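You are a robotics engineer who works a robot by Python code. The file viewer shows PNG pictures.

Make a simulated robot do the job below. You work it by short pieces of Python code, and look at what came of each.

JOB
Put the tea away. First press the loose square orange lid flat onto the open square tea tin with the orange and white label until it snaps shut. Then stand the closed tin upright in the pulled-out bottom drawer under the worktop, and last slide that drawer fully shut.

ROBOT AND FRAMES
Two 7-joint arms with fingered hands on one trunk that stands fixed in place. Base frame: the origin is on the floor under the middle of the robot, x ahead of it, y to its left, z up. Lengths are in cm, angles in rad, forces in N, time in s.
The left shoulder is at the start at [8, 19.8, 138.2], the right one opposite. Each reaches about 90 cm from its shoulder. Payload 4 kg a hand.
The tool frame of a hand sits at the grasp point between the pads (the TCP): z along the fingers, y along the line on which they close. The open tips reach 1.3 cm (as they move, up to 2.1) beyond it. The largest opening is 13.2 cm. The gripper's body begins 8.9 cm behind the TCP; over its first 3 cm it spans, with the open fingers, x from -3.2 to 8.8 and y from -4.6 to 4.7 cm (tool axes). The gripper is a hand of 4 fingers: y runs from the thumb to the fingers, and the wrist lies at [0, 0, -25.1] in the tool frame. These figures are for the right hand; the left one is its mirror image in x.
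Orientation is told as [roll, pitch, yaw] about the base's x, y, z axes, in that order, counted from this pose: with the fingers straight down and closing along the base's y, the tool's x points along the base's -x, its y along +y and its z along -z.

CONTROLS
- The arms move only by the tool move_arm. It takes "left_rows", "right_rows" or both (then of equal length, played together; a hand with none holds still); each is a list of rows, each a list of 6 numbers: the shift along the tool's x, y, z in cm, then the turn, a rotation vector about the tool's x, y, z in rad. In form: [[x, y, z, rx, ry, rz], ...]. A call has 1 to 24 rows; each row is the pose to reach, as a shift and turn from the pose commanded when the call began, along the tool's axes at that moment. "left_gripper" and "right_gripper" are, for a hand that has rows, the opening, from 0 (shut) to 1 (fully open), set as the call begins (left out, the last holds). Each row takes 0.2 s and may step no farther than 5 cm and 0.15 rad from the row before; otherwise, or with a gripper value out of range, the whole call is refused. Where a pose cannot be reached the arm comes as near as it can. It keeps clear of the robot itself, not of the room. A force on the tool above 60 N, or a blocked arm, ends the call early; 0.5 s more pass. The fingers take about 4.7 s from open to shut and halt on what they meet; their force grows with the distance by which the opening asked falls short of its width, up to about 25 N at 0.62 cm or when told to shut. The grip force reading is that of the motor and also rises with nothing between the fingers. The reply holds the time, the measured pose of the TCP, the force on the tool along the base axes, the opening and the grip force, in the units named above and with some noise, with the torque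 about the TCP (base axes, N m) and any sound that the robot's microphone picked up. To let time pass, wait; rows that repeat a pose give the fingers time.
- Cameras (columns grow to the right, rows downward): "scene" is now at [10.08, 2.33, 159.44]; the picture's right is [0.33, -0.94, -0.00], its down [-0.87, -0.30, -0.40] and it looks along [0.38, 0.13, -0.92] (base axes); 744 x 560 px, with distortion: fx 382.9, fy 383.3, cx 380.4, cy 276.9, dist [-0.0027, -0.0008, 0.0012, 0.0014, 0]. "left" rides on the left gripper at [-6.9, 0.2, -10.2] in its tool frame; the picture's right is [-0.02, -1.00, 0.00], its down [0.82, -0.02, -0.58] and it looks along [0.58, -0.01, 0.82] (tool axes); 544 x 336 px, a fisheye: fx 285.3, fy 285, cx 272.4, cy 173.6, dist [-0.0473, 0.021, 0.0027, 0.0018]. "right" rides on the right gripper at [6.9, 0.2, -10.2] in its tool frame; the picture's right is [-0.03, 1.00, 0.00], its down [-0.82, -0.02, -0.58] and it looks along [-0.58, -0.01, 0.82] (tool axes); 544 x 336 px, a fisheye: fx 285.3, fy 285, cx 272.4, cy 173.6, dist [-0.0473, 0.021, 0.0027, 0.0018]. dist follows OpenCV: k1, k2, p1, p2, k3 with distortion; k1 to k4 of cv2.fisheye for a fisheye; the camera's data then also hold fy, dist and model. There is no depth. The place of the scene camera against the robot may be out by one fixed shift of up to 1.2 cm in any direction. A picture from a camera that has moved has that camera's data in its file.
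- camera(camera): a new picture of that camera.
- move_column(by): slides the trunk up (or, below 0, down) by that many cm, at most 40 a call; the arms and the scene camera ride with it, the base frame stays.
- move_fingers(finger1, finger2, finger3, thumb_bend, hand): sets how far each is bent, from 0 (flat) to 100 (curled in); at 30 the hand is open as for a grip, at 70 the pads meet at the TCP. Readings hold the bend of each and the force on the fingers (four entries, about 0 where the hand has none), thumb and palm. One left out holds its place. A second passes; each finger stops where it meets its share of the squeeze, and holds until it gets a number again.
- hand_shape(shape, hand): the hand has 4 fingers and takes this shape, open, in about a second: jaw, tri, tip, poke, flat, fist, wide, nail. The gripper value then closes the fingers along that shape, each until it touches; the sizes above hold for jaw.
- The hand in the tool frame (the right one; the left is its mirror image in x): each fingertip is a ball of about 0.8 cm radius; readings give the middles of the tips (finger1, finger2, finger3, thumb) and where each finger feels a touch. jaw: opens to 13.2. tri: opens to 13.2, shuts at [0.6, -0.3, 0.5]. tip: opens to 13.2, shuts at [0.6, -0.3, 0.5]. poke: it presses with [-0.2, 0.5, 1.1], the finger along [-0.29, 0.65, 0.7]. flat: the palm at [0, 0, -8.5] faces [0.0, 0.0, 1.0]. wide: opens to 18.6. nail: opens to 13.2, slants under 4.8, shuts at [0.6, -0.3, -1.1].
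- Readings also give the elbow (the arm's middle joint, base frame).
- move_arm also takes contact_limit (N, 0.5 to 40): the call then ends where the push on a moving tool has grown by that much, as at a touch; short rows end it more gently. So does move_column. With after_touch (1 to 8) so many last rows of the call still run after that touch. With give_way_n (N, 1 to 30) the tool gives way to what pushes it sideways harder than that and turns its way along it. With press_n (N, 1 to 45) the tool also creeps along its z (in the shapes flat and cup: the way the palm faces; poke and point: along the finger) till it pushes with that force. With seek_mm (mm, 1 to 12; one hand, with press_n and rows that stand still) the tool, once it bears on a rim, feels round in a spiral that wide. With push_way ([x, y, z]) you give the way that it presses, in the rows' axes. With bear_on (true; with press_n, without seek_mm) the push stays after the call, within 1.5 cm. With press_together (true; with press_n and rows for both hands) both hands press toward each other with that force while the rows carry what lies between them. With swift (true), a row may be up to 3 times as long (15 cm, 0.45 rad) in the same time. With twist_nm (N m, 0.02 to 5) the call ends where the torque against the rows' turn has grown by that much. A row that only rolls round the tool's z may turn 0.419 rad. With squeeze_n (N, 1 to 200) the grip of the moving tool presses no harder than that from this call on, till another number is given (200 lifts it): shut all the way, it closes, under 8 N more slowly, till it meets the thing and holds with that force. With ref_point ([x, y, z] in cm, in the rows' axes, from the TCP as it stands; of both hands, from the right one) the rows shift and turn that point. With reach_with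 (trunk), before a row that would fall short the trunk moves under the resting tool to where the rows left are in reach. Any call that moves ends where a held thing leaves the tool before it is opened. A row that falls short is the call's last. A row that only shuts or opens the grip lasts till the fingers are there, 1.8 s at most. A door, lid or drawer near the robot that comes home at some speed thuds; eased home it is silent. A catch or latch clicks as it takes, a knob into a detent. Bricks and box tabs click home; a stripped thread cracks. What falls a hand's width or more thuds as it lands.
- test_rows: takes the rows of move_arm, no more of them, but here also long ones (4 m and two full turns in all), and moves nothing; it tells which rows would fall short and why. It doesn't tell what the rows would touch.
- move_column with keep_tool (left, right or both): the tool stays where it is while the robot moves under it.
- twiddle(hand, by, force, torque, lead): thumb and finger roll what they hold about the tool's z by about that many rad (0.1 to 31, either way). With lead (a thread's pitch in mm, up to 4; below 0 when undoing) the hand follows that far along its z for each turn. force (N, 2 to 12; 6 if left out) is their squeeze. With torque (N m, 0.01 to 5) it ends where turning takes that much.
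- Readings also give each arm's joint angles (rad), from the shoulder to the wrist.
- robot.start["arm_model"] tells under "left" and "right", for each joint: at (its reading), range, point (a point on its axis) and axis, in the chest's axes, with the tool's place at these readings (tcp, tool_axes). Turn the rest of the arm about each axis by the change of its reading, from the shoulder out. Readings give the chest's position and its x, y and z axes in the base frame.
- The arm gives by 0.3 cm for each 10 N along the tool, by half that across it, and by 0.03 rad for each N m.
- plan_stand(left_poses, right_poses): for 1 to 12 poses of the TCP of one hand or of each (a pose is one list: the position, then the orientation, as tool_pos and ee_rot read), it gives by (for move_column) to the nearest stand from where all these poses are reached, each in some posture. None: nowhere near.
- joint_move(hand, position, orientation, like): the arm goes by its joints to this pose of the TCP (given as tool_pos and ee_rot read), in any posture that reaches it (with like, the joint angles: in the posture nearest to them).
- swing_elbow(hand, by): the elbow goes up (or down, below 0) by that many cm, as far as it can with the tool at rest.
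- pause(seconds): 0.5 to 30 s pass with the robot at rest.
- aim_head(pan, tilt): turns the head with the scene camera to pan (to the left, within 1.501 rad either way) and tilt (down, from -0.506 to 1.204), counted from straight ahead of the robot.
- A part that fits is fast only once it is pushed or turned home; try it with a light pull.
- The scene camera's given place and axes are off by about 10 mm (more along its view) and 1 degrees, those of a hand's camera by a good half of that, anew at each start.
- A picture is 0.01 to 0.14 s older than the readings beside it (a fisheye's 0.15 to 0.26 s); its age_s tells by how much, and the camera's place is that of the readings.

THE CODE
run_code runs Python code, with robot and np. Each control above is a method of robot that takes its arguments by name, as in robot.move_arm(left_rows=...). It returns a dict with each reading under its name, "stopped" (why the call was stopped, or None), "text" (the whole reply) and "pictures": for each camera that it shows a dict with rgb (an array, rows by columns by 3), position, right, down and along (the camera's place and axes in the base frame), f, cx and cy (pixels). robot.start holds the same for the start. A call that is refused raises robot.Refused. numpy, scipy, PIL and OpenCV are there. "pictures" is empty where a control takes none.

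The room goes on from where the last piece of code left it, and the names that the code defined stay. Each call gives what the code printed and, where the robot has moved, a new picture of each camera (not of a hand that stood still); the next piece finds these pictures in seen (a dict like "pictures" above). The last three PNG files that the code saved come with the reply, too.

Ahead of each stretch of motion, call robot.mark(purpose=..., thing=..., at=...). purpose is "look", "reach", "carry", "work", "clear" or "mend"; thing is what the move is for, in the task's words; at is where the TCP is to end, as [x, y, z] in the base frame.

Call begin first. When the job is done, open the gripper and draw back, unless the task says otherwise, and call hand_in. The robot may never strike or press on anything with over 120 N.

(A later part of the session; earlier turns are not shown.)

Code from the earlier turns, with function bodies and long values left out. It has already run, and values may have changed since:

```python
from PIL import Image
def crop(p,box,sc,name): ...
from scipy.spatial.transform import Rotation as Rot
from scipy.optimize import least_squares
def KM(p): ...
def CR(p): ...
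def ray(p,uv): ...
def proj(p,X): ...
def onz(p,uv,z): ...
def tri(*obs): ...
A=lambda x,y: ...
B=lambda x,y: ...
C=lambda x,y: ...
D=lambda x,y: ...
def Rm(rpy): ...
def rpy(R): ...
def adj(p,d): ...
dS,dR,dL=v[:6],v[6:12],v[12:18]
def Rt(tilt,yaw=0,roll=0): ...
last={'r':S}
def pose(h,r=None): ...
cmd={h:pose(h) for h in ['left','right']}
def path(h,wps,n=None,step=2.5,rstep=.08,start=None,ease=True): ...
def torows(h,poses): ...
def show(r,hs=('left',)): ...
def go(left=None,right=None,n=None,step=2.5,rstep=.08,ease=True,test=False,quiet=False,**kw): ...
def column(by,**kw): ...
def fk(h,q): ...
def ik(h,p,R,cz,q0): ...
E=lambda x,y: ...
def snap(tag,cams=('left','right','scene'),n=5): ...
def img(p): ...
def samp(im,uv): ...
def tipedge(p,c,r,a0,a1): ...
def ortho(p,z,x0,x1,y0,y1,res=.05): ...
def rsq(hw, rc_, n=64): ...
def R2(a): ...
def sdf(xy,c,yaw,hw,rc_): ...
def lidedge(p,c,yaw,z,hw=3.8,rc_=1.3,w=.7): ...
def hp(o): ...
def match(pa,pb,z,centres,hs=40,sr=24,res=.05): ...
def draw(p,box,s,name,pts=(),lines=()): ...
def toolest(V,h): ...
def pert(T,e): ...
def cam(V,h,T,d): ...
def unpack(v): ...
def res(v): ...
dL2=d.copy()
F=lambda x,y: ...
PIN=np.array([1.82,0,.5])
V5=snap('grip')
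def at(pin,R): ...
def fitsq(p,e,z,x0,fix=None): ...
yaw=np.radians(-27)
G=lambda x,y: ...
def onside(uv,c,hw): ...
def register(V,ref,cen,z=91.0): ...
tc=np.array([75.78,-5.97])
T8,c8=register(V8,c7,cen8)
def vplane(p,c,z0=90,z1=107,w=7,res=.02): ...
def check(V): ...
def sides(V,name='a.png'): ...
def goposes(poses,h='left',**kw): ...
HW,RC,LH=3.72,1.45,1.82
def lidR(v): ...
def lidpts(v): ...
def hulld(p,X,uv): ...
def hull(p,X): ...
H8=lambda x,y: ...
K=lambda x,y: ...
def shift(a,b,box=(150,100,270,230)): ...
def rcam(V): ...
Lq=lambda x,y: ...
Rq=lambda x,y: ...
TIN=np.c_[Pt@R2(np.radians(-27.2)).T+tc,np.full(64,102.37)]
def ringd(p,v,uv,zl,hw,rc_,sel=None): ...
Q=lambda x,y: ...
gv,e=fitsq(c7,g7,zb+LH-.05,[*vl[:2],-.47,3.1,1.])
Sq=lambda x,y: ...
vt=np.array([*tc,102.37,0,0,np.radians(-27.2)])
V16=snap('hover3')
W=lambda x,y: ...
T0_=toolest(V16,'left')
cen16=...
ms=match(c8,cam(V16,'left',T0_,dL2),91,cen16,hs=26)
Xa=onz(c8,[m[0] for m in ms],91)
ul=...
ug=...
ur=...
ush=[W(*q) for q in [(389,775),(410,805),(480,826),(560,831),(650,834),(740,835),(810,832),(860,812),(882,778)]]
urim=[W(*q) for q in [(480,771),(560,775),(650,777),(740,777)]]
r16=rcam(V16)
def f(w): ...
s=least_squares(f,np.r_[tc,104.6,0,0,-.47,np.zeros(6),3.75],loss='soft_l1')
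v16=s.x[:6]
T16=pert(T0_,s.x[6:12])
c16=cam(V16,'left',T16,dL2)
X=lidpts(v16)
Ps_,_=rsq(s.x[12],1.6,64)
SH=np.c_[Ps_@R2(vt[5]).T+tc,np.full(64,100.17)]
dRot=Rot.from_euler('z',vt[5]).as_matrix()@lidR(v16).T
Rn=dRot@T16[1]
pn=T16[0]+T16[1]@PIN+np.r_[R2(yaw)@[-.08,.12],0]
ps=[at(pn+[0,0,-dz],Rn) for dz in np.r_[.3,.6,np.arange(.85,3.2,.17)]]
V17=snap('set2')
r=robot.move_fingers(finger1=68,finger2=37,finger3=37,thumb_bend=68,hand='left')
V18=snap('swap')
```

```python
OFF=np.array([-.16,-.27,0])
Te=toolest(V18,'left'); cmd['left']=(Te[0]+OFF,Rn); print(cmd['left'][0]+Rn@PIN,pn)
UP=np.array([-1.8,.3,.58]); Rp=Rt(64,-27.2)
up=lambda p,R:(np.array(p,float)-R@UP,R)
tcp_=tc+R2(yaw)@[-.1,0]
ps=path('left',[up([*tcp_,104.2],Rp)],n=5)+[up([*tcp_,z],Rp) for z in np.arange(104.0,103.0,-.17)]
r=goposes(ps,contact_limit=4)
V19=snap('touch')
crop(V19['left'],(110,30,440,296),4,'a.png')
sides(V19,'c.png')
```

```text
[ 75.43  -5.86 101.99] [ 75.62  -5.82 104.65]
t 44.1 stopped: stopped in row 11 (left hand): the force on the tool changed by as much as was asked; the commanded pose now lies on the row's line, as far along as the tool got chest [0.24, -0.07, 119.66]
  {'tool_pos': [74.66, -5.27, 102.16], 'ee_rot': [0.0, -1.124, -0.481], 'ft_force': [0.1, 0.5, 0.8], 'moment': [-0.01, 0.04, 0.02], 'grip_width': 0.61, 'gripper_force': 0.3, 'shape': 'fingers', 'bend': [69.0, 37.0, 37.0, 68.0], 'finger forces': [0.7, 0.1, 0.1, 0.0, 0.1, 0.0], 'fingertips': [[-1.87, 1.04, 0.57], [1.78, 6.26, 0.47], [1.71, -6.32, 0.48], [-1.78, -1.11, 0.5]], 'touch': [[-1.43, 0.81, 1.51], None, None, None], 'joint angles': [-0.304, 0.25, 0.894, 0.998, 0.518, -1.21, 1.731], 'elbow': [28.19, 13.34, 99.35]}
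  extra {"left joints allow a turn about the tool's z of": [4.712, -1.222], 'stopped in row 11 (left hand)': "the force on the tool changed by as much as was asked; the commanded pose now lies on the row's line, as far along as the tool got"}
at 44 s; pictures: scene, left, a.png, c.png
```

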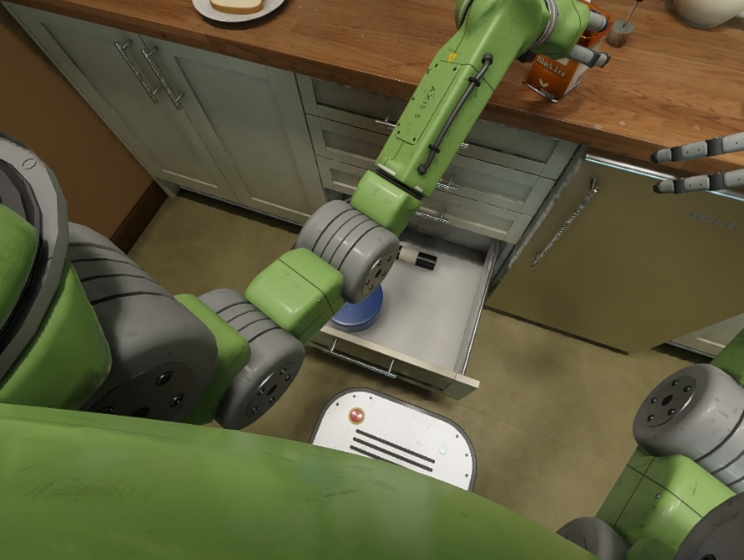

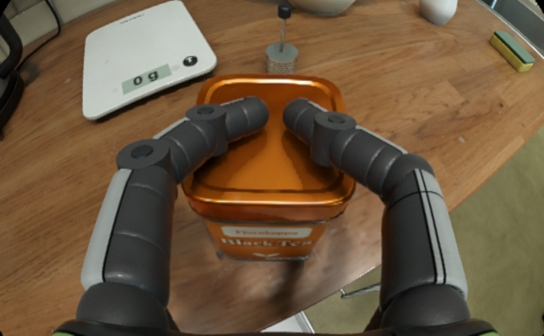

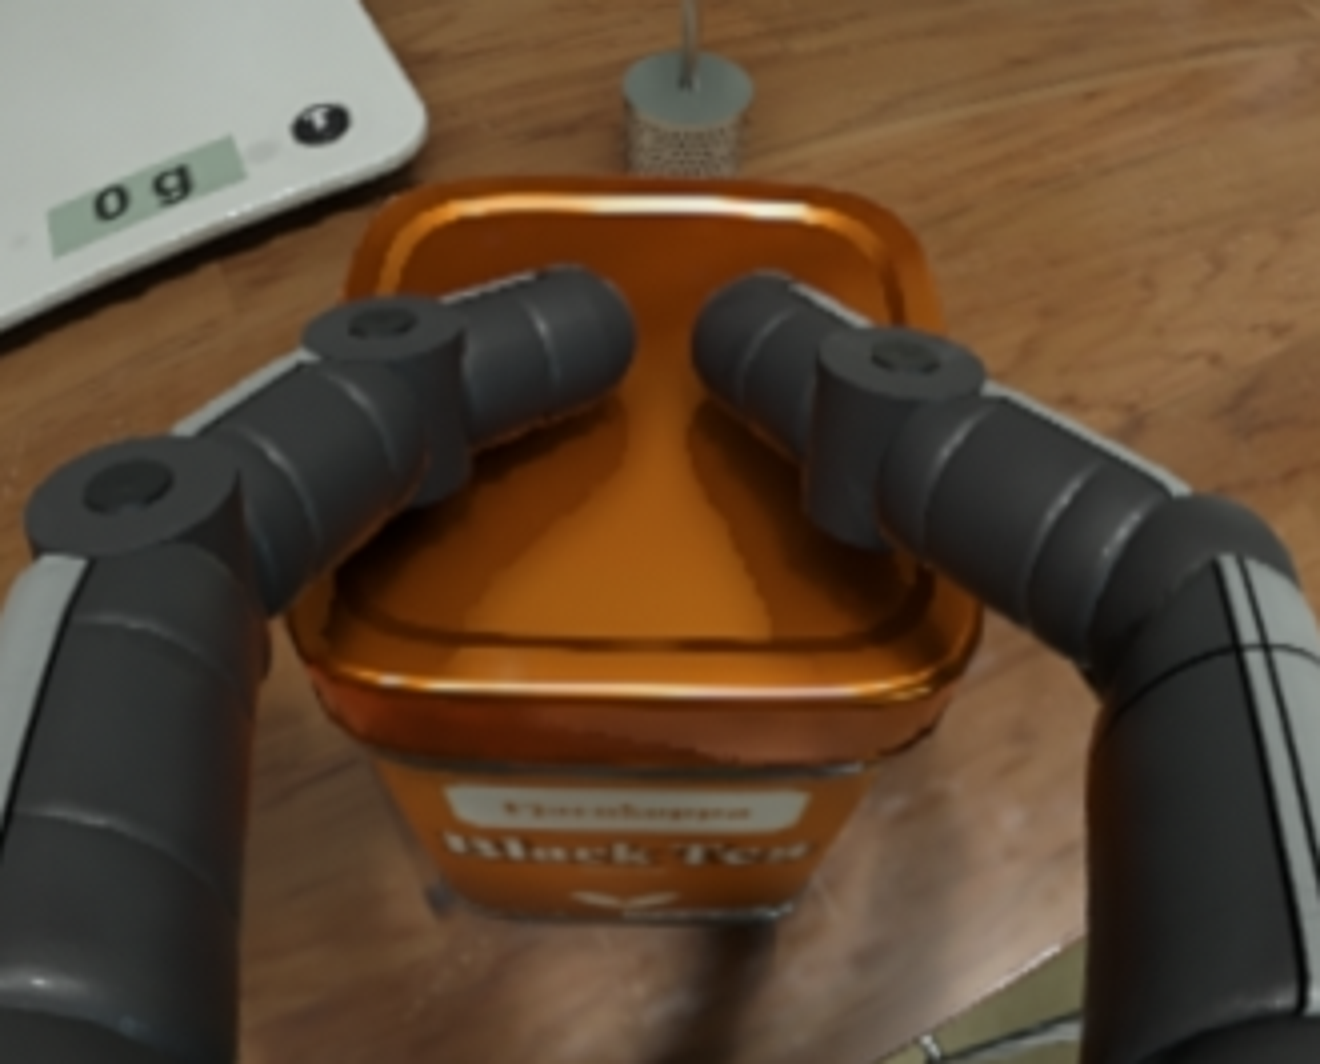

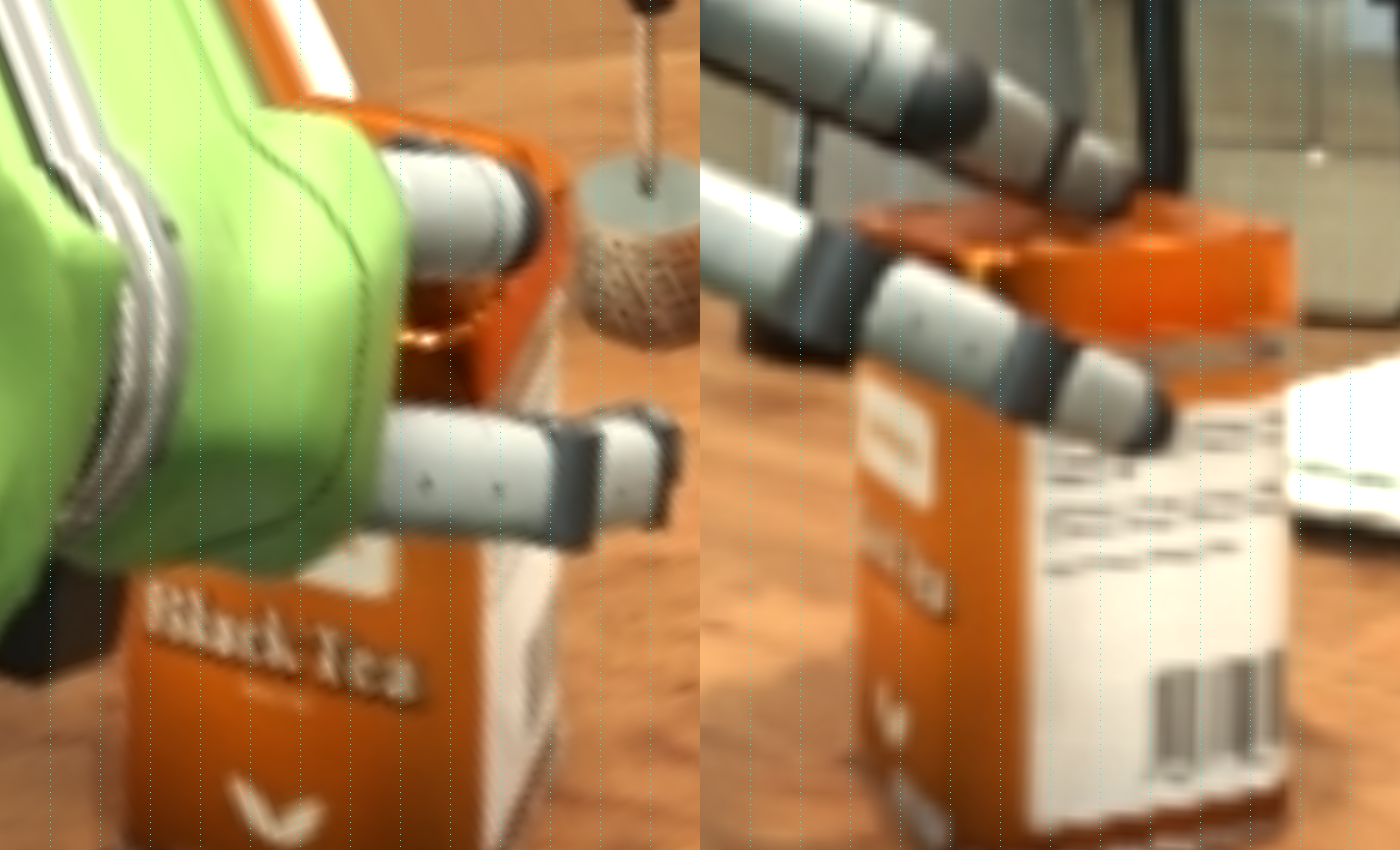

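```python
pw=[float(x) for x in Rp.T@[0,0,-1]]
r=robot.move_arm(left_rows=[[0]*6]*8,press_n=30,push_way=pw); last['r']=r; show(r); print(r['text'][:200],r['text'][-500:])
V20=snap('pressed')
crop(V20['left'],(110,30,440,296),4,'a.png')
sides(V20,'c.png')
```

```text
t 46.1 stopped: None chest [-0.15, -0.08, 119.69]
  {'tool_pos': [74.59, -5.31, 101.83], 'ee_rot': [0.018, -1.175, -0.495], 'ft_force': [3.3, -0.1, 28.6], 'mean force': [2.75, 0.13, 20.52], 'moment': [-0.07, -0.54, -0.02], 'grip_width': 0.74, 'gripper_force': 14.4, 'shape': 'fingers', 'bend': [68.0, 37.0, 37.0, 67.0], 'finger forces': [25.1, 0.1, 0.1, 0.1, 4.4, 0.0], 'fingertips': [[-1.81, 1.12, 0.6], [1.78, 6.26, 0.47], [1.71, -6.32, 0.48], [-1.87, -1.09, 0.5]], 'touch': [[-1.39, 1.06, 1.52], None, None, [-1.39, -1.26, 1.44]], 'joint angles': [-0.302, 0.23, 0.867, 1.016, 0.503, -1.122, 1.686], 'elbow': [27.43, 13.89, 99.09]}
  extra {"left joints allow a turn about the tool's z of": [4.712, -1.396], 'heard': 'snap'}
time: 46.1
left_tool_pos: [74.59, -5.31, 101.83]
left_ee_rot: [0.018, -1.175, -0.495]
left_ft_force: [3.3, -0.1, 28.6]
left_mean force: [2.75, 0.13, 20.52]
left_moment: [-0.07, -0.54, -0.02]
left_grip , 0.0, 0.0, 0.1]
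right_fingertips: [[1.85, 7.34, 0.5], [-1.83, 7.34, 0.56], [-1.82, -7.38, 0.5], [1.79, -7.39, 0.5]]
right_joint angles: [0.382, -0.236, 1.621, 1.007, 2.634, 2.601, -0.169]
right_elbow: [20.27, -24.66, 103.57]
left joints allow a turn about the tool's z of: [4.712, -1.396]
trunk travel left (down, up): [-60.6, 23.4]
chest position: [-0.15, -0.08, 119.69]
chest axes: [[1.0, 0.0002, 0.0015], [-0.0002, 1.0, 0.0001], [-0.0015, -0.0001, 1.0]]
head pan, tilt: [0.333, 1.155]
heard: snap
at 46 s; pictures: scene, a.png, c.png
```

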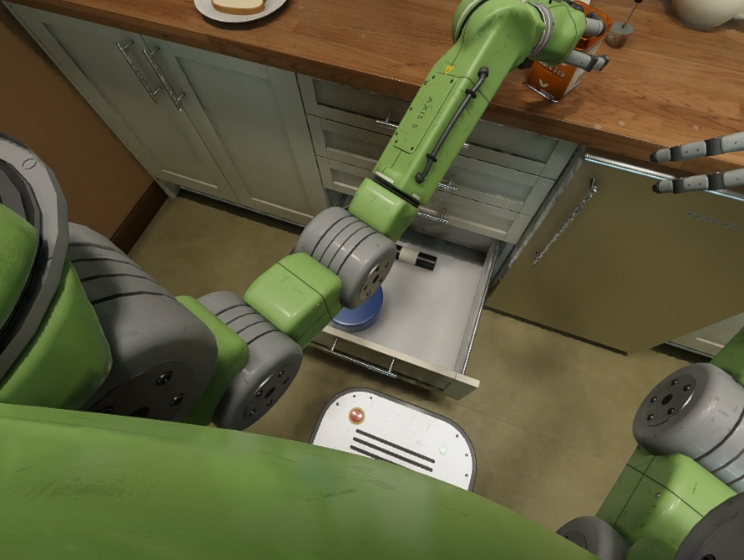

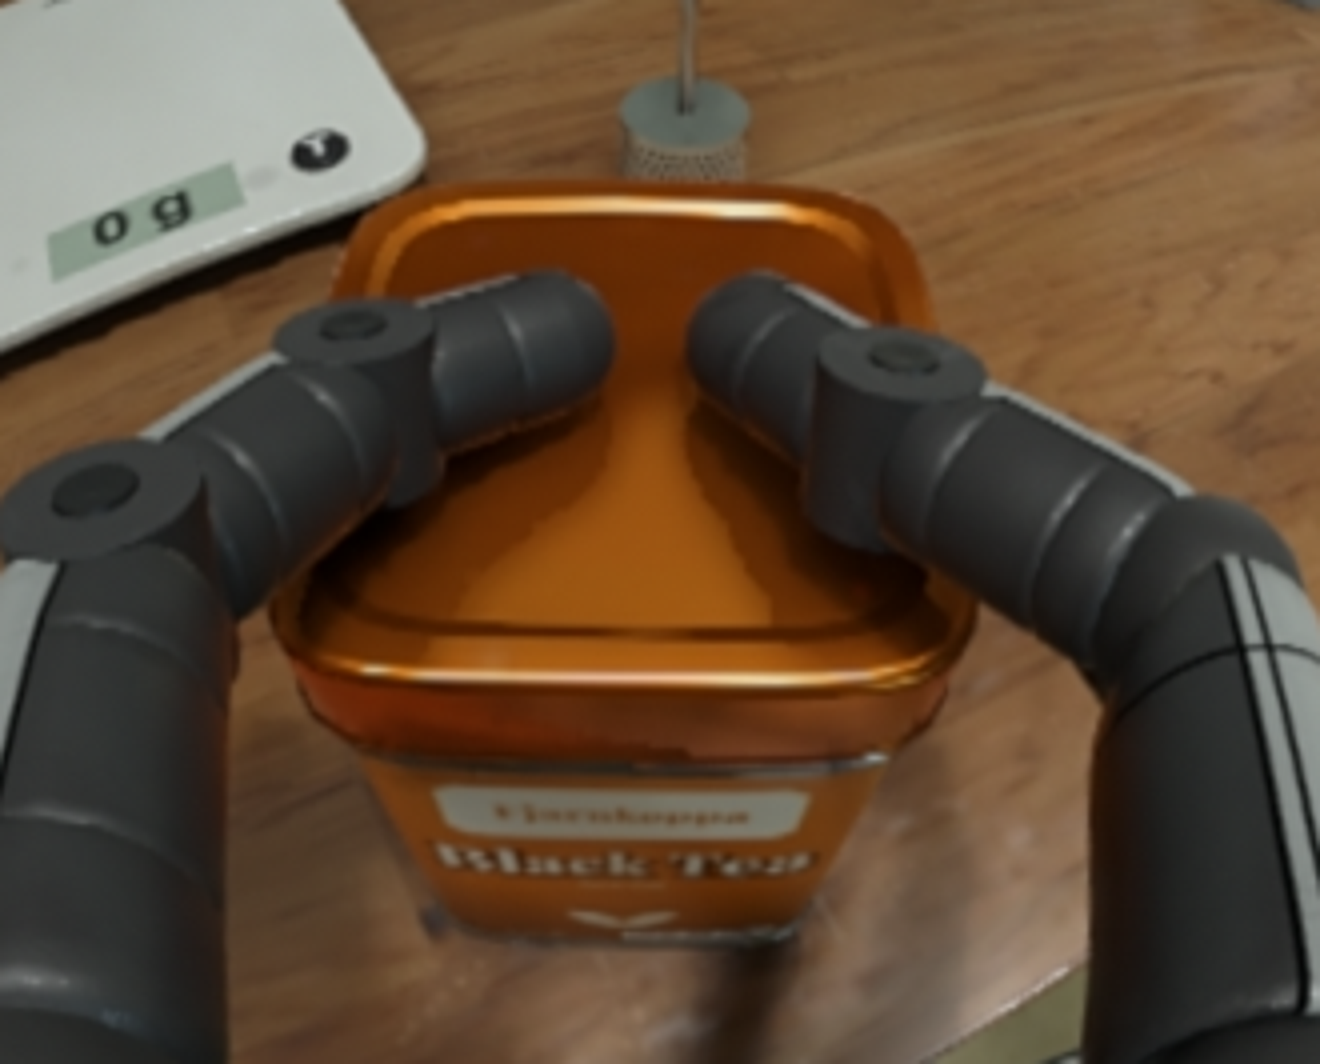

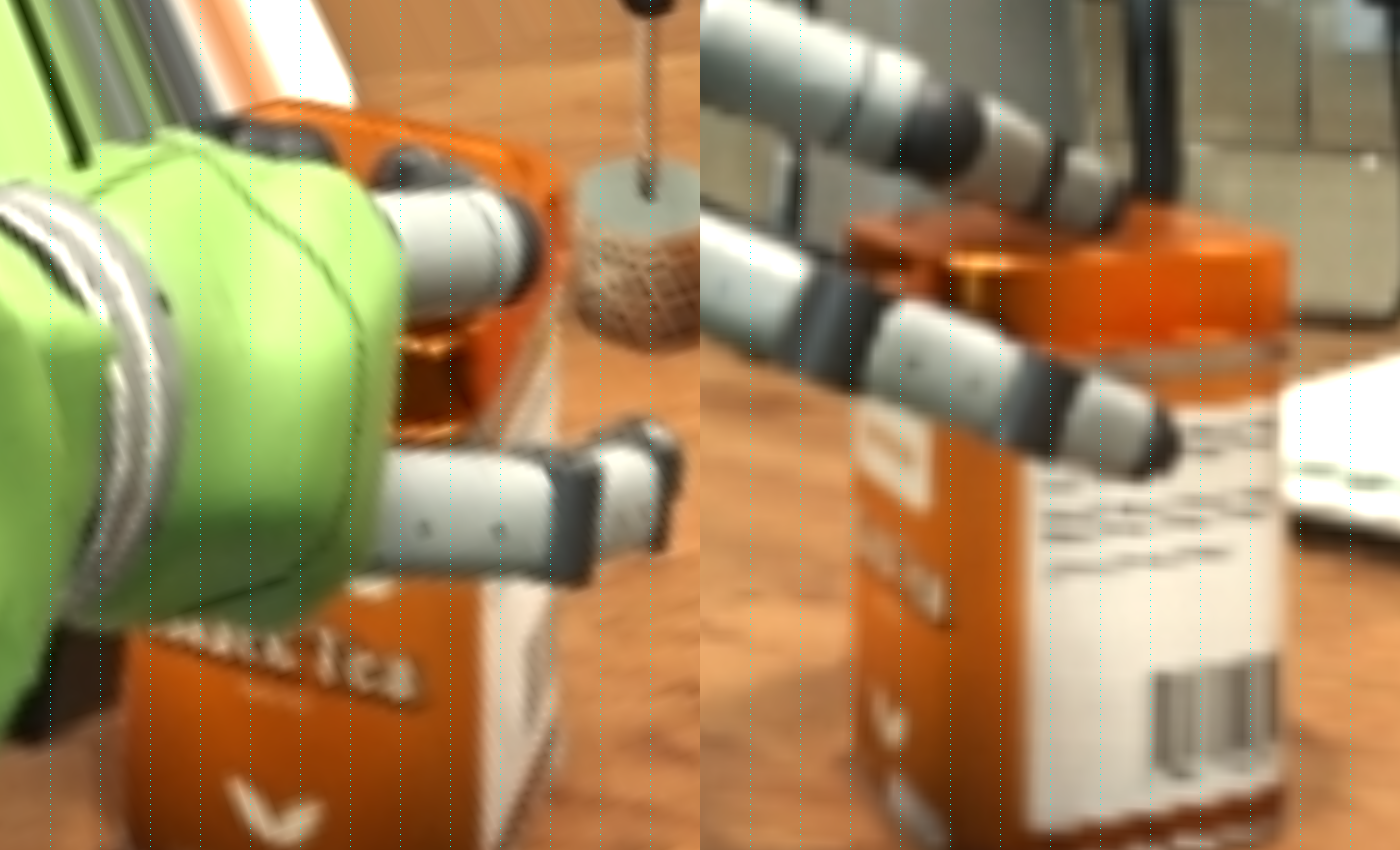

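```python
robot.mark(purpose='work',thing='check the orange lid with a light pull',at=[76.5,-6.2,104])
cmd['left']=(np.array(r['left_tool_pos'])+OFF,Rp)
r=go(left=[(cmd['left'][0]+[0,0,1.7],Rp)],n=4)
V21=snap('off'); sides(V21,'c.png')
```

```text
t 47.4 stopped: None chest [0.22, -0.01, 119.65]
  {'tool_pos': [74.56, -5.24, 101.86], 'ee_rot': [0.003, -1.139, -0.483], 'ft_force': [0.0, -0.2, 10.0], 'moment': [-0.05, -0.19, 0.02], 'grip_width': 0.71, 'gripper_force': 4.8, 'shape': 'fingers', 'bend': [68.0, 37.0, 37.0, 68.0], 'finger forces': [6.7, 0.1, 0.0, 0.1, 3.4, 0.0], 'fingertips': [[-1.81, 1.12, 0.6], [1.78, 6.26, 0.47], [1.71, -6.32, 0.48], [-1.87, -1.09, 0.5]], 'touch': [[-1.4, 0.95, 1.43], None, None, [-1.4, -1.27, 1.36]], 'joint angles': [-0.302, 0.241, 0.887, 1.0, 0.513, -1.176, 1.712], 'elbow': [27.92, 13.79, 99.36]}
  extra {"left joints allow a turn about the tool's z of": [4.712, -1.396]}
at 47 s; pictures: scene, c.png
```

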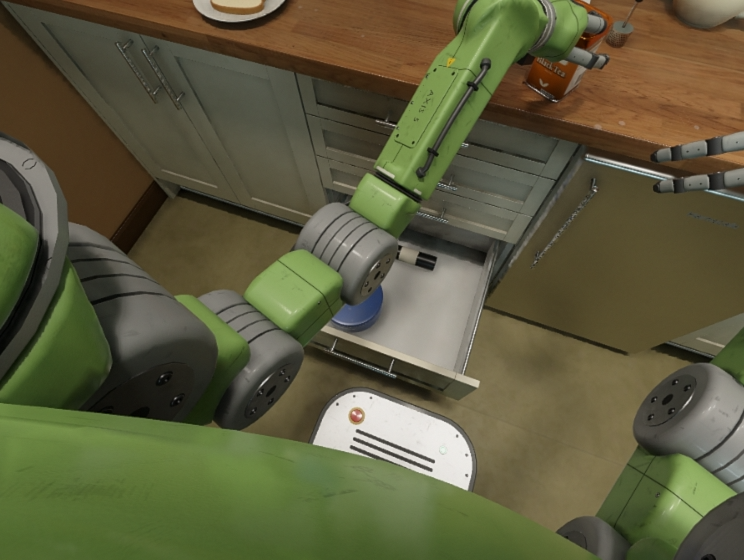

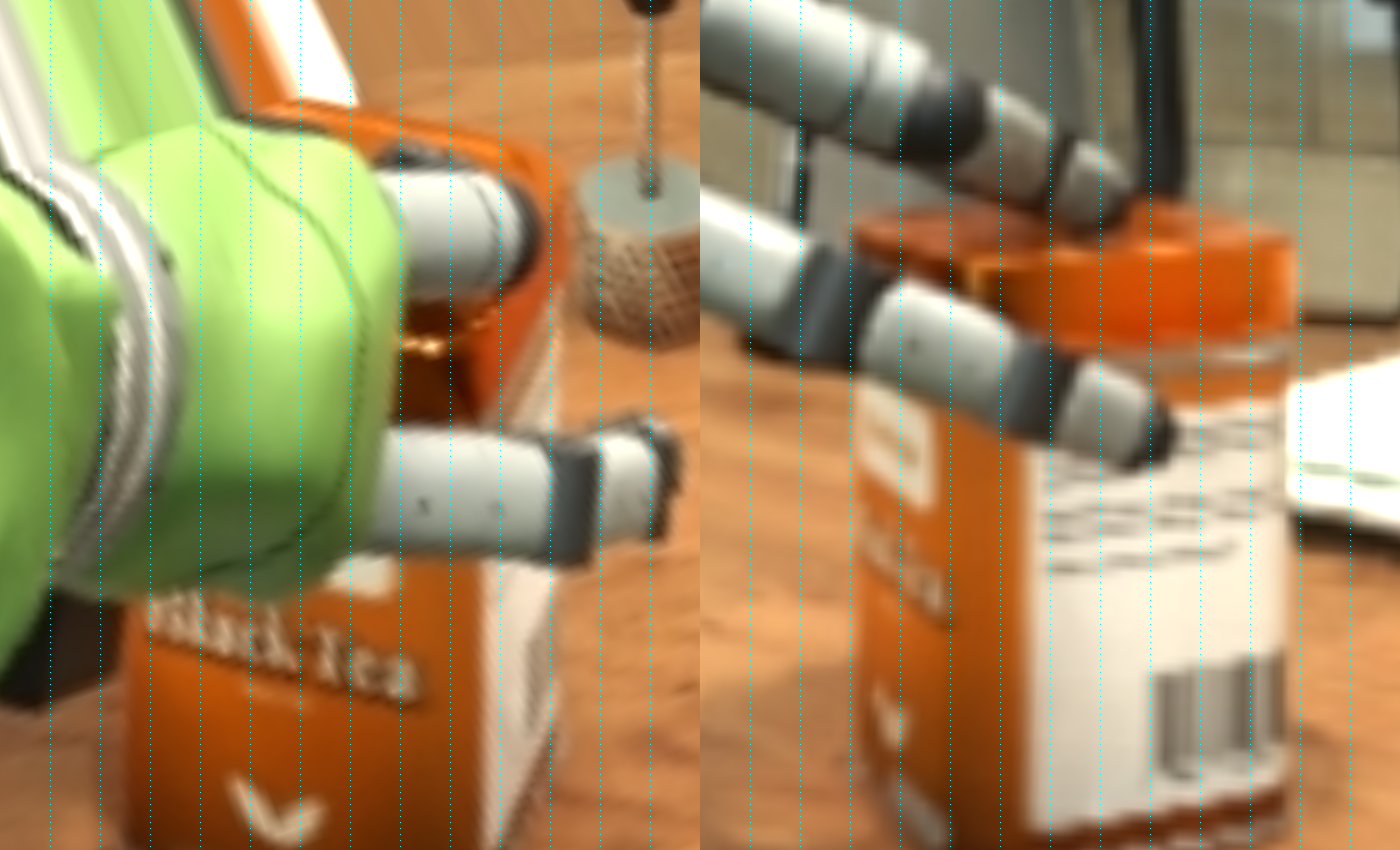

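```python
cmd['left']=(np.array(r['left_tool_pos'])+OFF+[0,0,-.85],Rp)
Rc_=Rt(54,-27.2)
ps=path('left',[(cmd['left'][0]+[0,0,1.6],Rp),at([*tc,101.7],Rc_)],n=9,step=.5,rstep=.05)
r=goposes(ps)
V22=snap('chk0'); sides(V22,'c.png'); print(ps[-1][0]-OFF)
```

```text
t 48.8 stopped: stopped in row 5 (left hand): the held thing left the tool; the commanded pose is now the measured one chest [0.43, -0.1, 119.57]
  {'tool_pos': [74.76, -5.29, 102.76], 'ee_rot': [-0.001, -1.1, -0.48], 'ft_force': [0.0, 0.1, -0.5], 'moment': [0.0, 0.02, -0.04], 'grip_width': 0.79, 'gripper_force': 0.1, 'shape': 'fingers', 'bend': [68.0, 37.0, 37.0, 68.0], 'finger forces': [0.0, 0.1, 0.0, 0.0, 0.0, 0.0], 'fingertips': [[-1.73, 1.22, 0.51], [1.78, 6.26, 0.47], [1.71, -6.32, 0.48], [-1.81, -1.1, 0.48]], 'joint angles': [-0.304, 0.271, 0.913, 0.972, 0.529, -1.257, 1.751], 'elbow': [28.31, 13.68, 100.42]}
  extra {"left joints allow a turn about the tool's z of": [4.712, -1.222], 'stopped in row 5 (left hand)': 'the held thing left the tool; the commanded pose is now the measured one'}
[ 76.53  -6.   103.47]
at 49 s; pictures: scene, left, c.png
```

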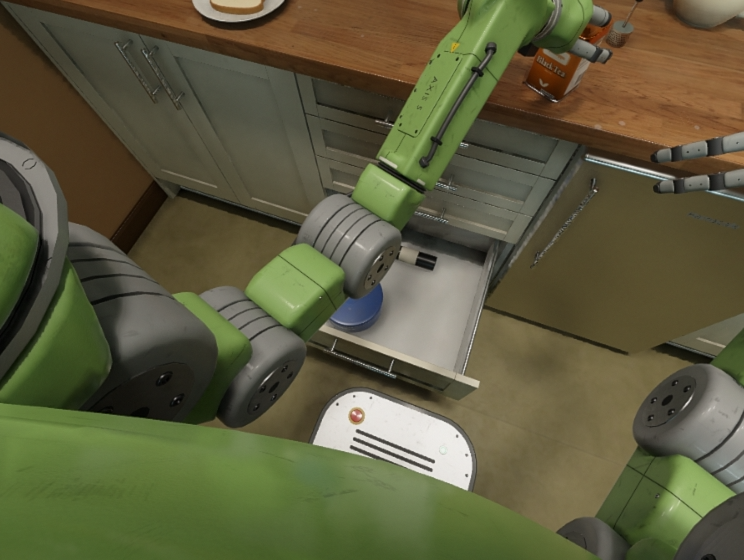

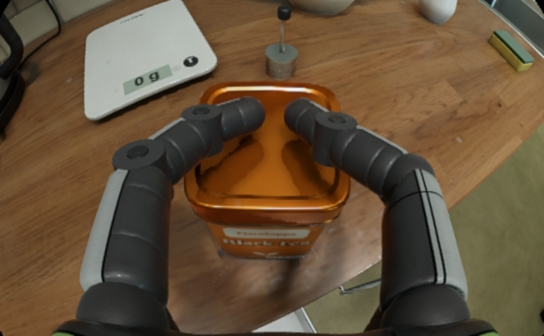

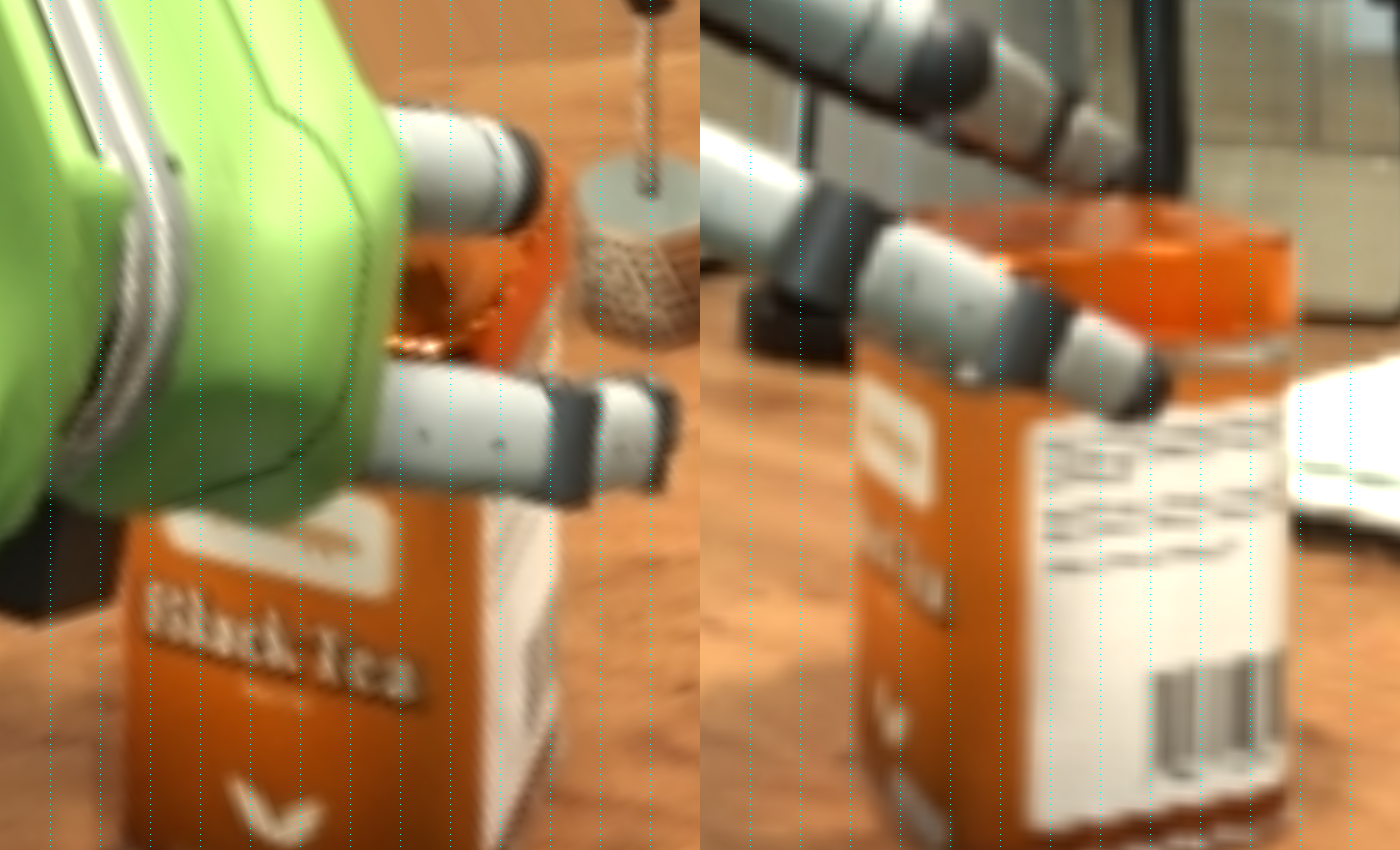

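```python
Te=toolest(V22,'left'); cmd['left']=(Te[0]+OFF,Te[1])
r=go(left=[at([*tc,101.7],Rc_)],n=4)
r=robot.move_fingers(finger1=37,finger2=56,finger3=56,thumb_bend=37,hand='left'); last['r']=r; show(r)
V23=snap('chk1'); sides(V23,'c.png')
```

```text
t 49.9 stopped: None chest [0.45, -0.11, 119.57]
  {'tool_pos': [76.5, -6.01, 103.55], 'ee_rot': [0.002, -0.942, -0.472], 'ft_force': [0.1, 0.0, 0.8], 'moment': [0.03, 0.0, 0.01], 'grip_width': 0.77, 'gripper_force': 0.0, 'shape': 'fingers', 'bend': [68.0, 37.0, 37.0, 68.0], 'finger forces': [0.1, 0.0, 0.0, 0.1, 0.0, 0.0], 'fingertips': [[-1.73, 1.22, 0.51], [1.78, 6.26, 0.47], [1.71, -6.32, 0.48], [-1.81, -1.1, 0.48]], 'joint angles': [-0.318, 0.483, 0.887, 0.771, 0.543, -1.428, 1.84], 'elbow': [31.7, 12.02, 105.23]}
  extra {"left joints allow a turn about the tool's z of": [4.887, -1.222]}
t 51.2 stopped: None chest [0.45, -0.09, 119.57]
  {'tool_pos': [76.51, -5.96, 103.57], 'ee_rot': [0.003, -0.943, -0.475], 'ft_force': [0.5, 0.1, 0.0], 'mean force': [0.2, 0.26, -0.03], 'moment': [0.0, 0.03, 0.01], 'grip_width': 10.4, 'gripper_force': 7.1, 'shape': 'fingers', 'bend': [41.0, 46.0, 47.0, 39.0], 'finger forces': [0.1, 7.5, 6.9, 0.0, 0.0, 0.0], 'fingertips': [[-1.78, 5.43, 0.73], [1.81, 4.74, 0.76], [1.84, -4.69, 0.75], [-1.77, -6.39, 0.59]], 'touch': [None, [1.8, 4.09, 0.68], [1.77, -3.96, 0.65], None], 'joint angles': [-0.318, 0.483, 0.887, 0.773, 0.541, -1.428, 1.84], 'elbow': [31.7, 12.02, 105.23]}
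at 51 s; pictures: scene, left, c.png
```

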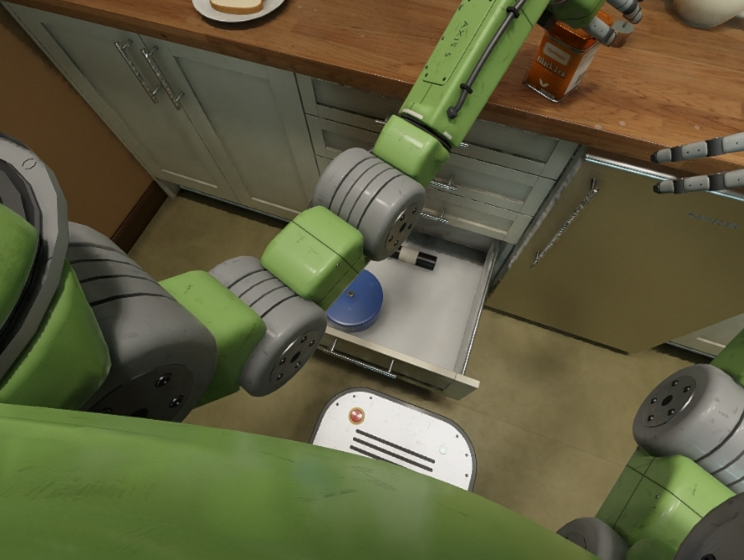

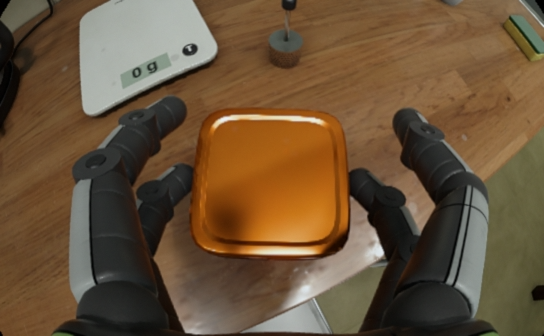

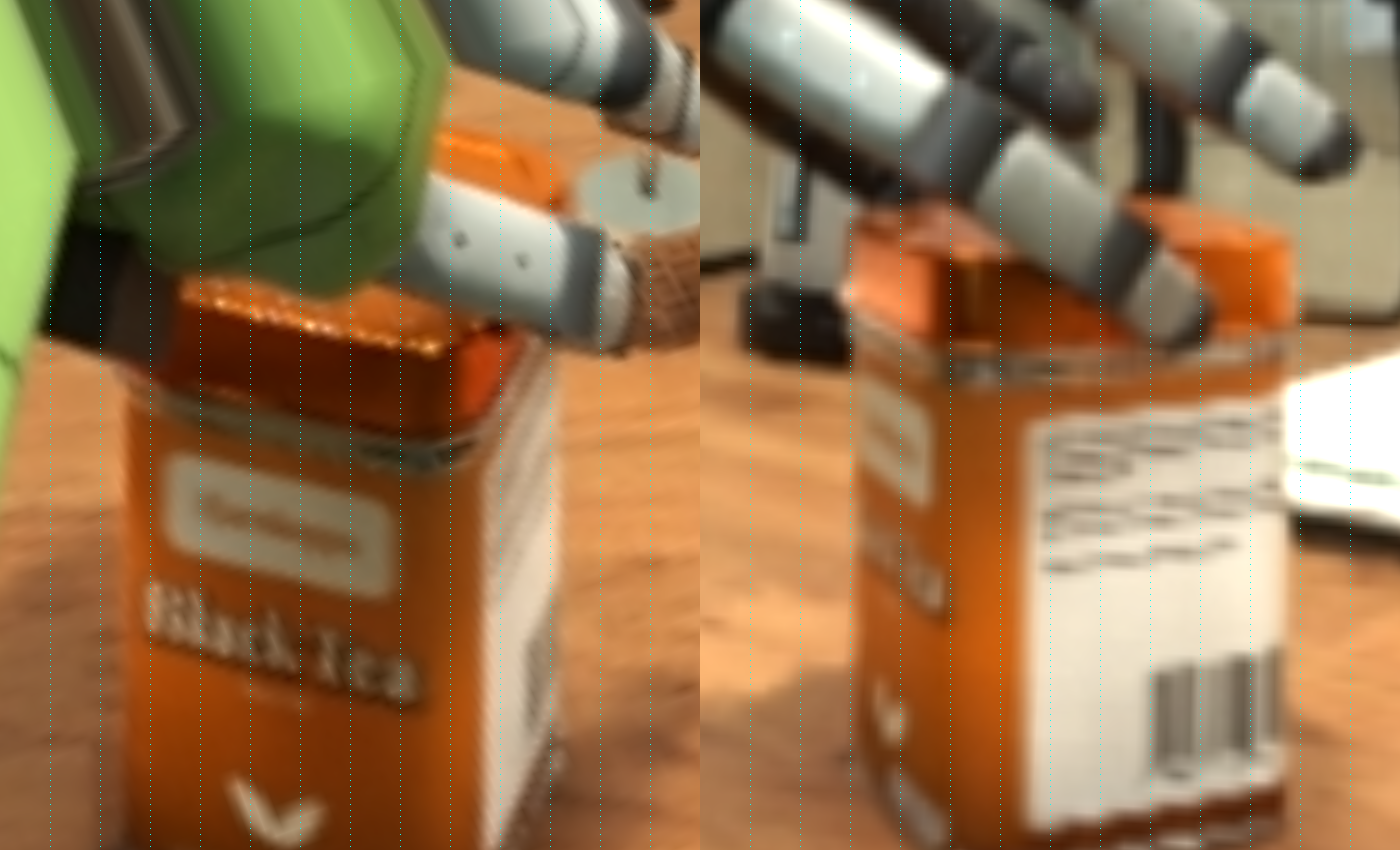

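```python
r=go(left=[at([*tc,102.4],Rc_)],n=3)
V24=snap('pull')
o=[np.clip(vplane(adj(V['right'],dR),tc,z0=88,z1=106)[0]*1.7,0,255).astype(np.uint8).copy() for V in (V23,V24)]
o=np.hstack(o); o[::50,::6]=(0,255,255); Image.fromarray(o).save('c.png')
```

```text
t 52.2 stopped: None chest [0.47, -0.11, 119.57]
  {'tool_pos': [76.53, -6.0, 104.16], 'ee_rot': [0.002, -0.941, -0.474], 'ft_force': [-0.8, 0.2, -3.2], 'moment': [-0.02, -0.01, 0.03], 'grip_width': 10.95, 'gripper_force': 7.8, 'shape': 'fingers', 'bend': [38.0, 46.0, 47.0, 38.0], 'finger forces': [0.1, 7.4, 7.4, 0.0, 0.1, 0.1], 'fingertips': [[-1.85, 6.0, 0.55], [1.81, 4.74, 0.76], [1.84, -4.69, 0.75], [-1.77, -6.39, 0.59]], 'touch': [None, [1.82, 4.11, 0.72], [1.78, -4.01, 0.77], None], 'joint angles': [-0.316, 0.497, 0.888, 0.764, 0.546, -1.436, 1.843], 'elbow': [31.78, 11.92, 105.48]}
  extra {"left joints allow a turn about the tool's z of": [4.887, -1.222]}
at 52 s; pictures: scene, left, c.png
```

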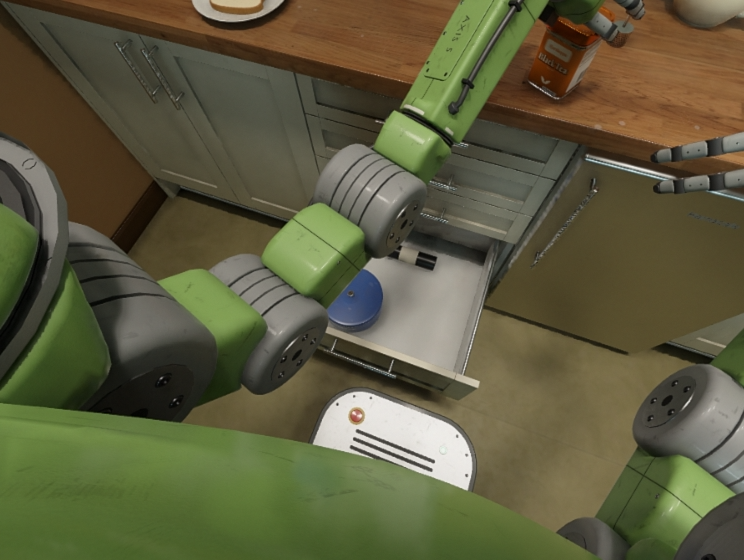

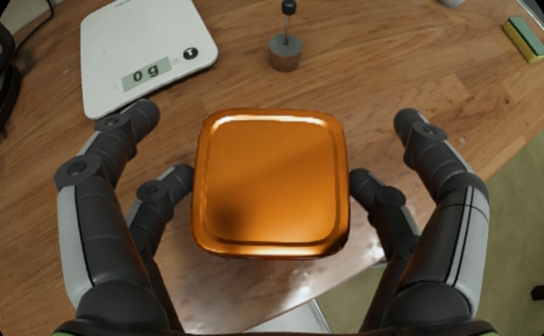

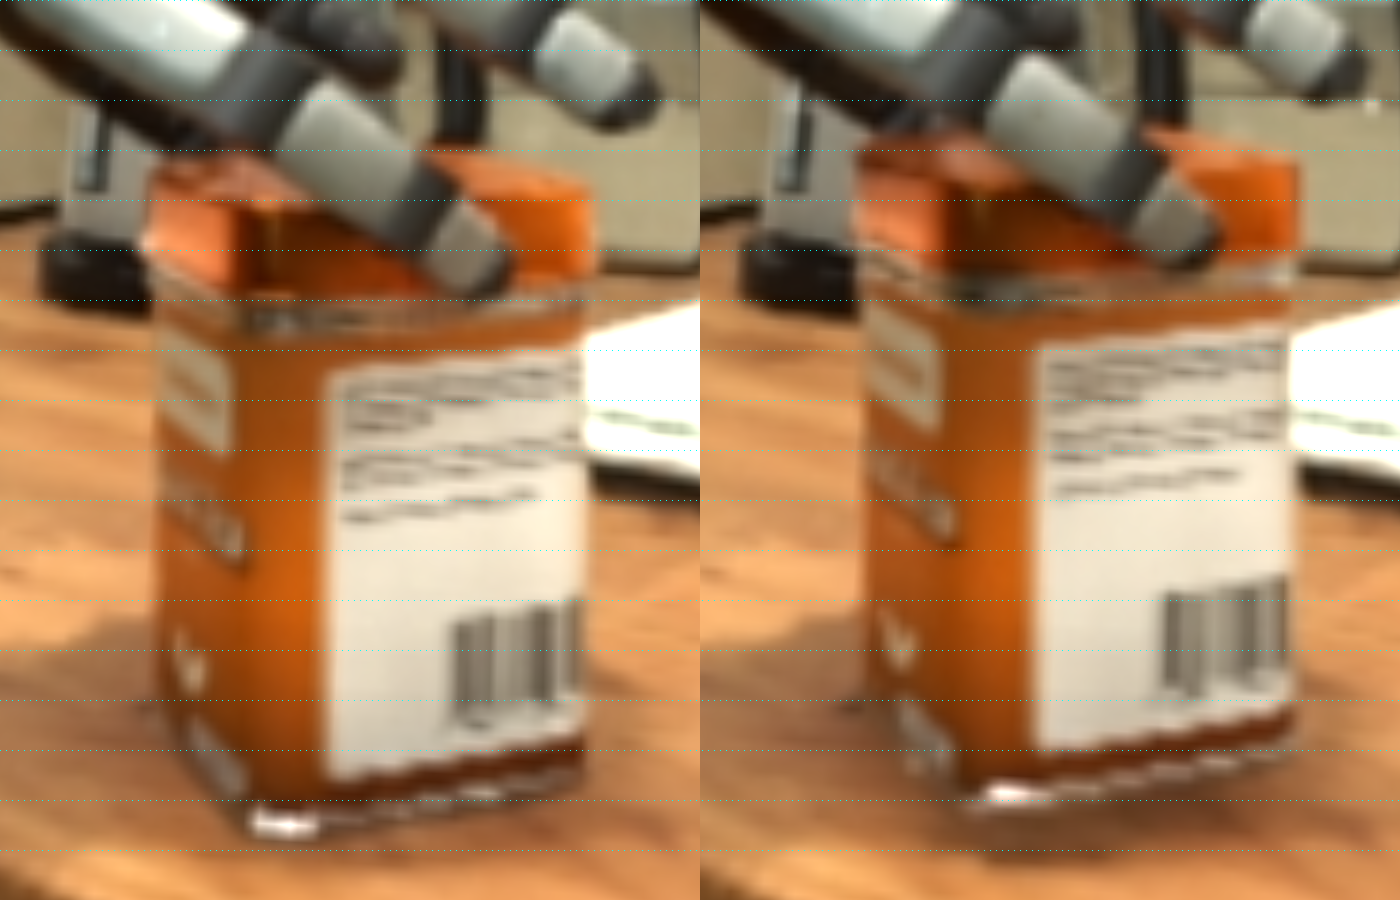

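```python
r=go(left=[at([*tc,101.65],Rc_)],n=3)
r=robot.move_fingers(finger2=38,finger3=38,hand='left'); last['r']=r; show(r)
V25=snap('rel2')
Id=(np.zeros(3),np.eye(3)); ct=cam(V5,'left',Id,dL2)
def onx(uv,x): d=ray(ct,uv); return ct['position']+d*(x-ct['position'][0])/d[0]
print('b41',onx(E(352,362),-2.75),onx(E(232,503),-2.9),onx(E(365,950),-3.0))
print('b62',onx(W(235,170),-2.75),onx(W(10,345),-2.9))
```

```text
t 53.1 stopped: None chest [0.48, -0.11, 119.58]
  {'tool_pos': [76.52, -5.93, 103.67], 'ee_rot': [0.001, -0.944, -0.472], 'ft_force': [0.6, -0.5, -1.4], 'moment': [-0.02, 0.01, 0.01], 'grip_width': 10.95, 'gripper_force': 7.2, 'shape': 'fingers', 'bend': [38.0, 46.0, 47.0, 38.0], 'finger forces': [0.0, 7.5, 7.4, 0.0, 0.0, 0.1], 'fingertips': [[-1.85, 6.0, 0.55], [1.81, 4.74, 0.76], [1.84, -4.69, 0.75], [-1.77, -6.39, 0.59]], 'touch': [None, [1.85, 4.11, 0.68], [1.85, -4.05, 0.75], None], 'joint angles': [-0.318, 0.485, 0.887, 0.771, 0.541, -1.424, 1.838], 'elbow': [31.63, 12.01, 105.01]}
  extra {"left joints allow a turn about the tool's z of": [4.887, -1.222]}
t 54.2 stopped: None chest [0.44, -0.1, 119.57]
  {'tool_pos': [76.39, -5.99, 103.42], 'ee_rot': [0.003, -0.943, -0.476], 'ft_force': [0.3, -0.7, -0.9], 'mean force': [-0.07, 0.01, -0.14], 'moment': [0.01, 0.0, 0.02], 'grip_width': 11.09, 'gripper_force': 0.0, 'shape': 'fingers', 'bend': [37.0, 38.0, 38.0, 37.0], 'finger forces': [0.0, 0.0, 0.0, 0.1, 0.1, 0.0], 'fingertips': [[-1.77, 6.32, 0.52], [1.83, 6.1, 0.58], [1.82, -6.15, 0.56], [-1.75, -6.31, 0.6]], 'joint angles': [-0.318, 0.485, 0.885, 0.77, 0.539, -1.424, 1.838], 'elbow': [31.93, 11.55, 105.34]}
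b41 [-2.75  5.92 -1.88] [-2.9   5.58 -5.18] [-3.    2.34 -9.11]
b62 [-2.75  3.93 -1.32] [-2.9   4.62 -4.59]
at 54 s; pictures: scene, left
```

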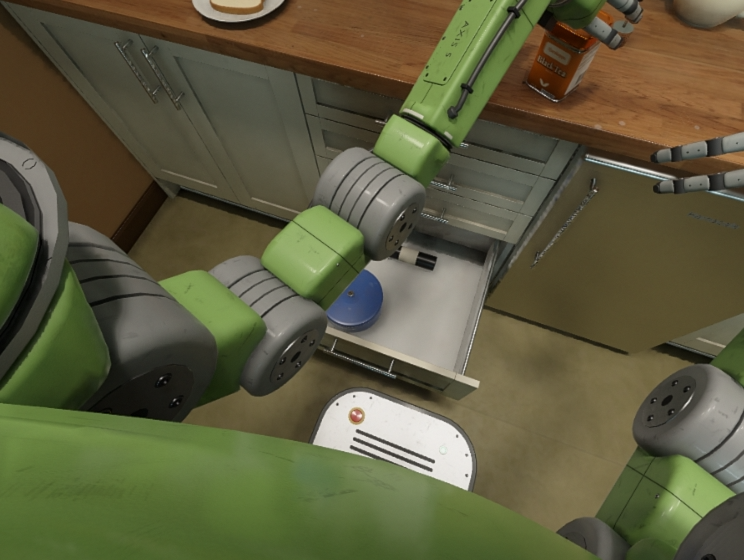

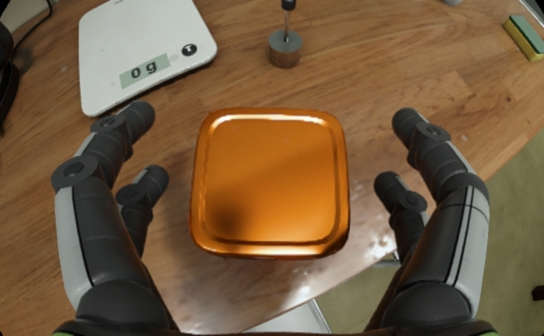

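```python
MID=np.array([0,0,.55]); mid=lambda p,R:(np.array(p,float)-R@MID,R)
Rq_=Rt(35,-27.2); tg=mid([*(tc+R2(yaw)@[0,.08]),98.3],Rq_)
robot.mark(purpose='reach',thing='closed tea tin',at=[float(x) for x in tg[0]])
go(left=[tg],n=8,test=True)
r=go(left=[tg],n=8,contact_limit=5)
if not r['stopped']:
    r=robot.move_arm(left_rows=[[0]*6],left_gripper=0.45); last['r']=r; show(r)
V26=snap('tingrip'); sides(V26,'c.png')
```

```text
every row is in reach
left fingertips at the last pose, as now bent (base frame): [[80.1, -0.7, 99.5], [77.5, 0.5, 97.3], [71.8, -10.4, 97.4], [74.4, -11.9, 99.4]]
t 56.6 stopped: None chest [0.48, -0.12, 119.57]
  {'tool_pos': [75.76, -5.45, 98.7], 'ee_rot': [-0.002, -0.611, -0.473], 'ft_force': [-0.6, 0.0, -0.3], 'moment': [0.02, -0.01, -0.03], 'grip_width': 11.09, 'gripper_force': 0.1, 'shape': 'fingers', 'bend': [37.0, 38.0, 38.0, 37.0], 'finger forces': [0.0, 0.0, 0.0, 0.0, 0.0, 0.0], 'fingertips': [[-1.77, 6.32, 0.52], [1.83, 6.1, 0.58], [1.82, -6.15, 0.56], [-1.75, -6.31, 0.6]], 'joint angles': [-0.328, 0.744, 0.78, 0.478, 0.59, -1.669, 1.941], 'elbow': [34.69, 10.57, 110.06]}
  extra {"left joints allow a turn about the tool's z of": [5.061, -1.047]}
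t 58.2 stopped: None chest [0.48, -0.1, 119.57]
  {'tool_pos': [75.71, -5.33, 98.8], 'ee_rot': [0.002, -0.611, -0.475], 'ft_force': [0.4, -0.1, -0.1], 'mean force': [-0.12, -0.25, 0.07], 'moment': [0.09, 0.01, 0.01], 'grip_width': 6.79, 'gripper_force': 25.2, 'shape': 'jaw', 'bend': [50.0, 50.0, 49.0, 48.0], 'finger forces': [23.0, 21.6, 22.2, 0.1, 22.1, 0.0], 'fingertips': [[-1.8, 4.1, 0.51], [1.77, 4.09, 0.52], [1.79, -4.21, 0.43], [-1.71, -4.28, 0.48]], 'touch': [[-1.77, 3.59, 0.5], [1.81, 3.56, 0.6], [1.78, -3.72, 0.5], [-1.89, -4.02, -0.47]], 'joint angles': [-0.328, 0.744, 0.78, 0.478, 0.588, -1.669, 1.939], 'elbow': [34.69, 10.57, 110.06]}
  extra {"left joints allow a turn about the tool's z of": [5.061, -1.047]}
at 58 s; pictures: scene, left, c.png
```

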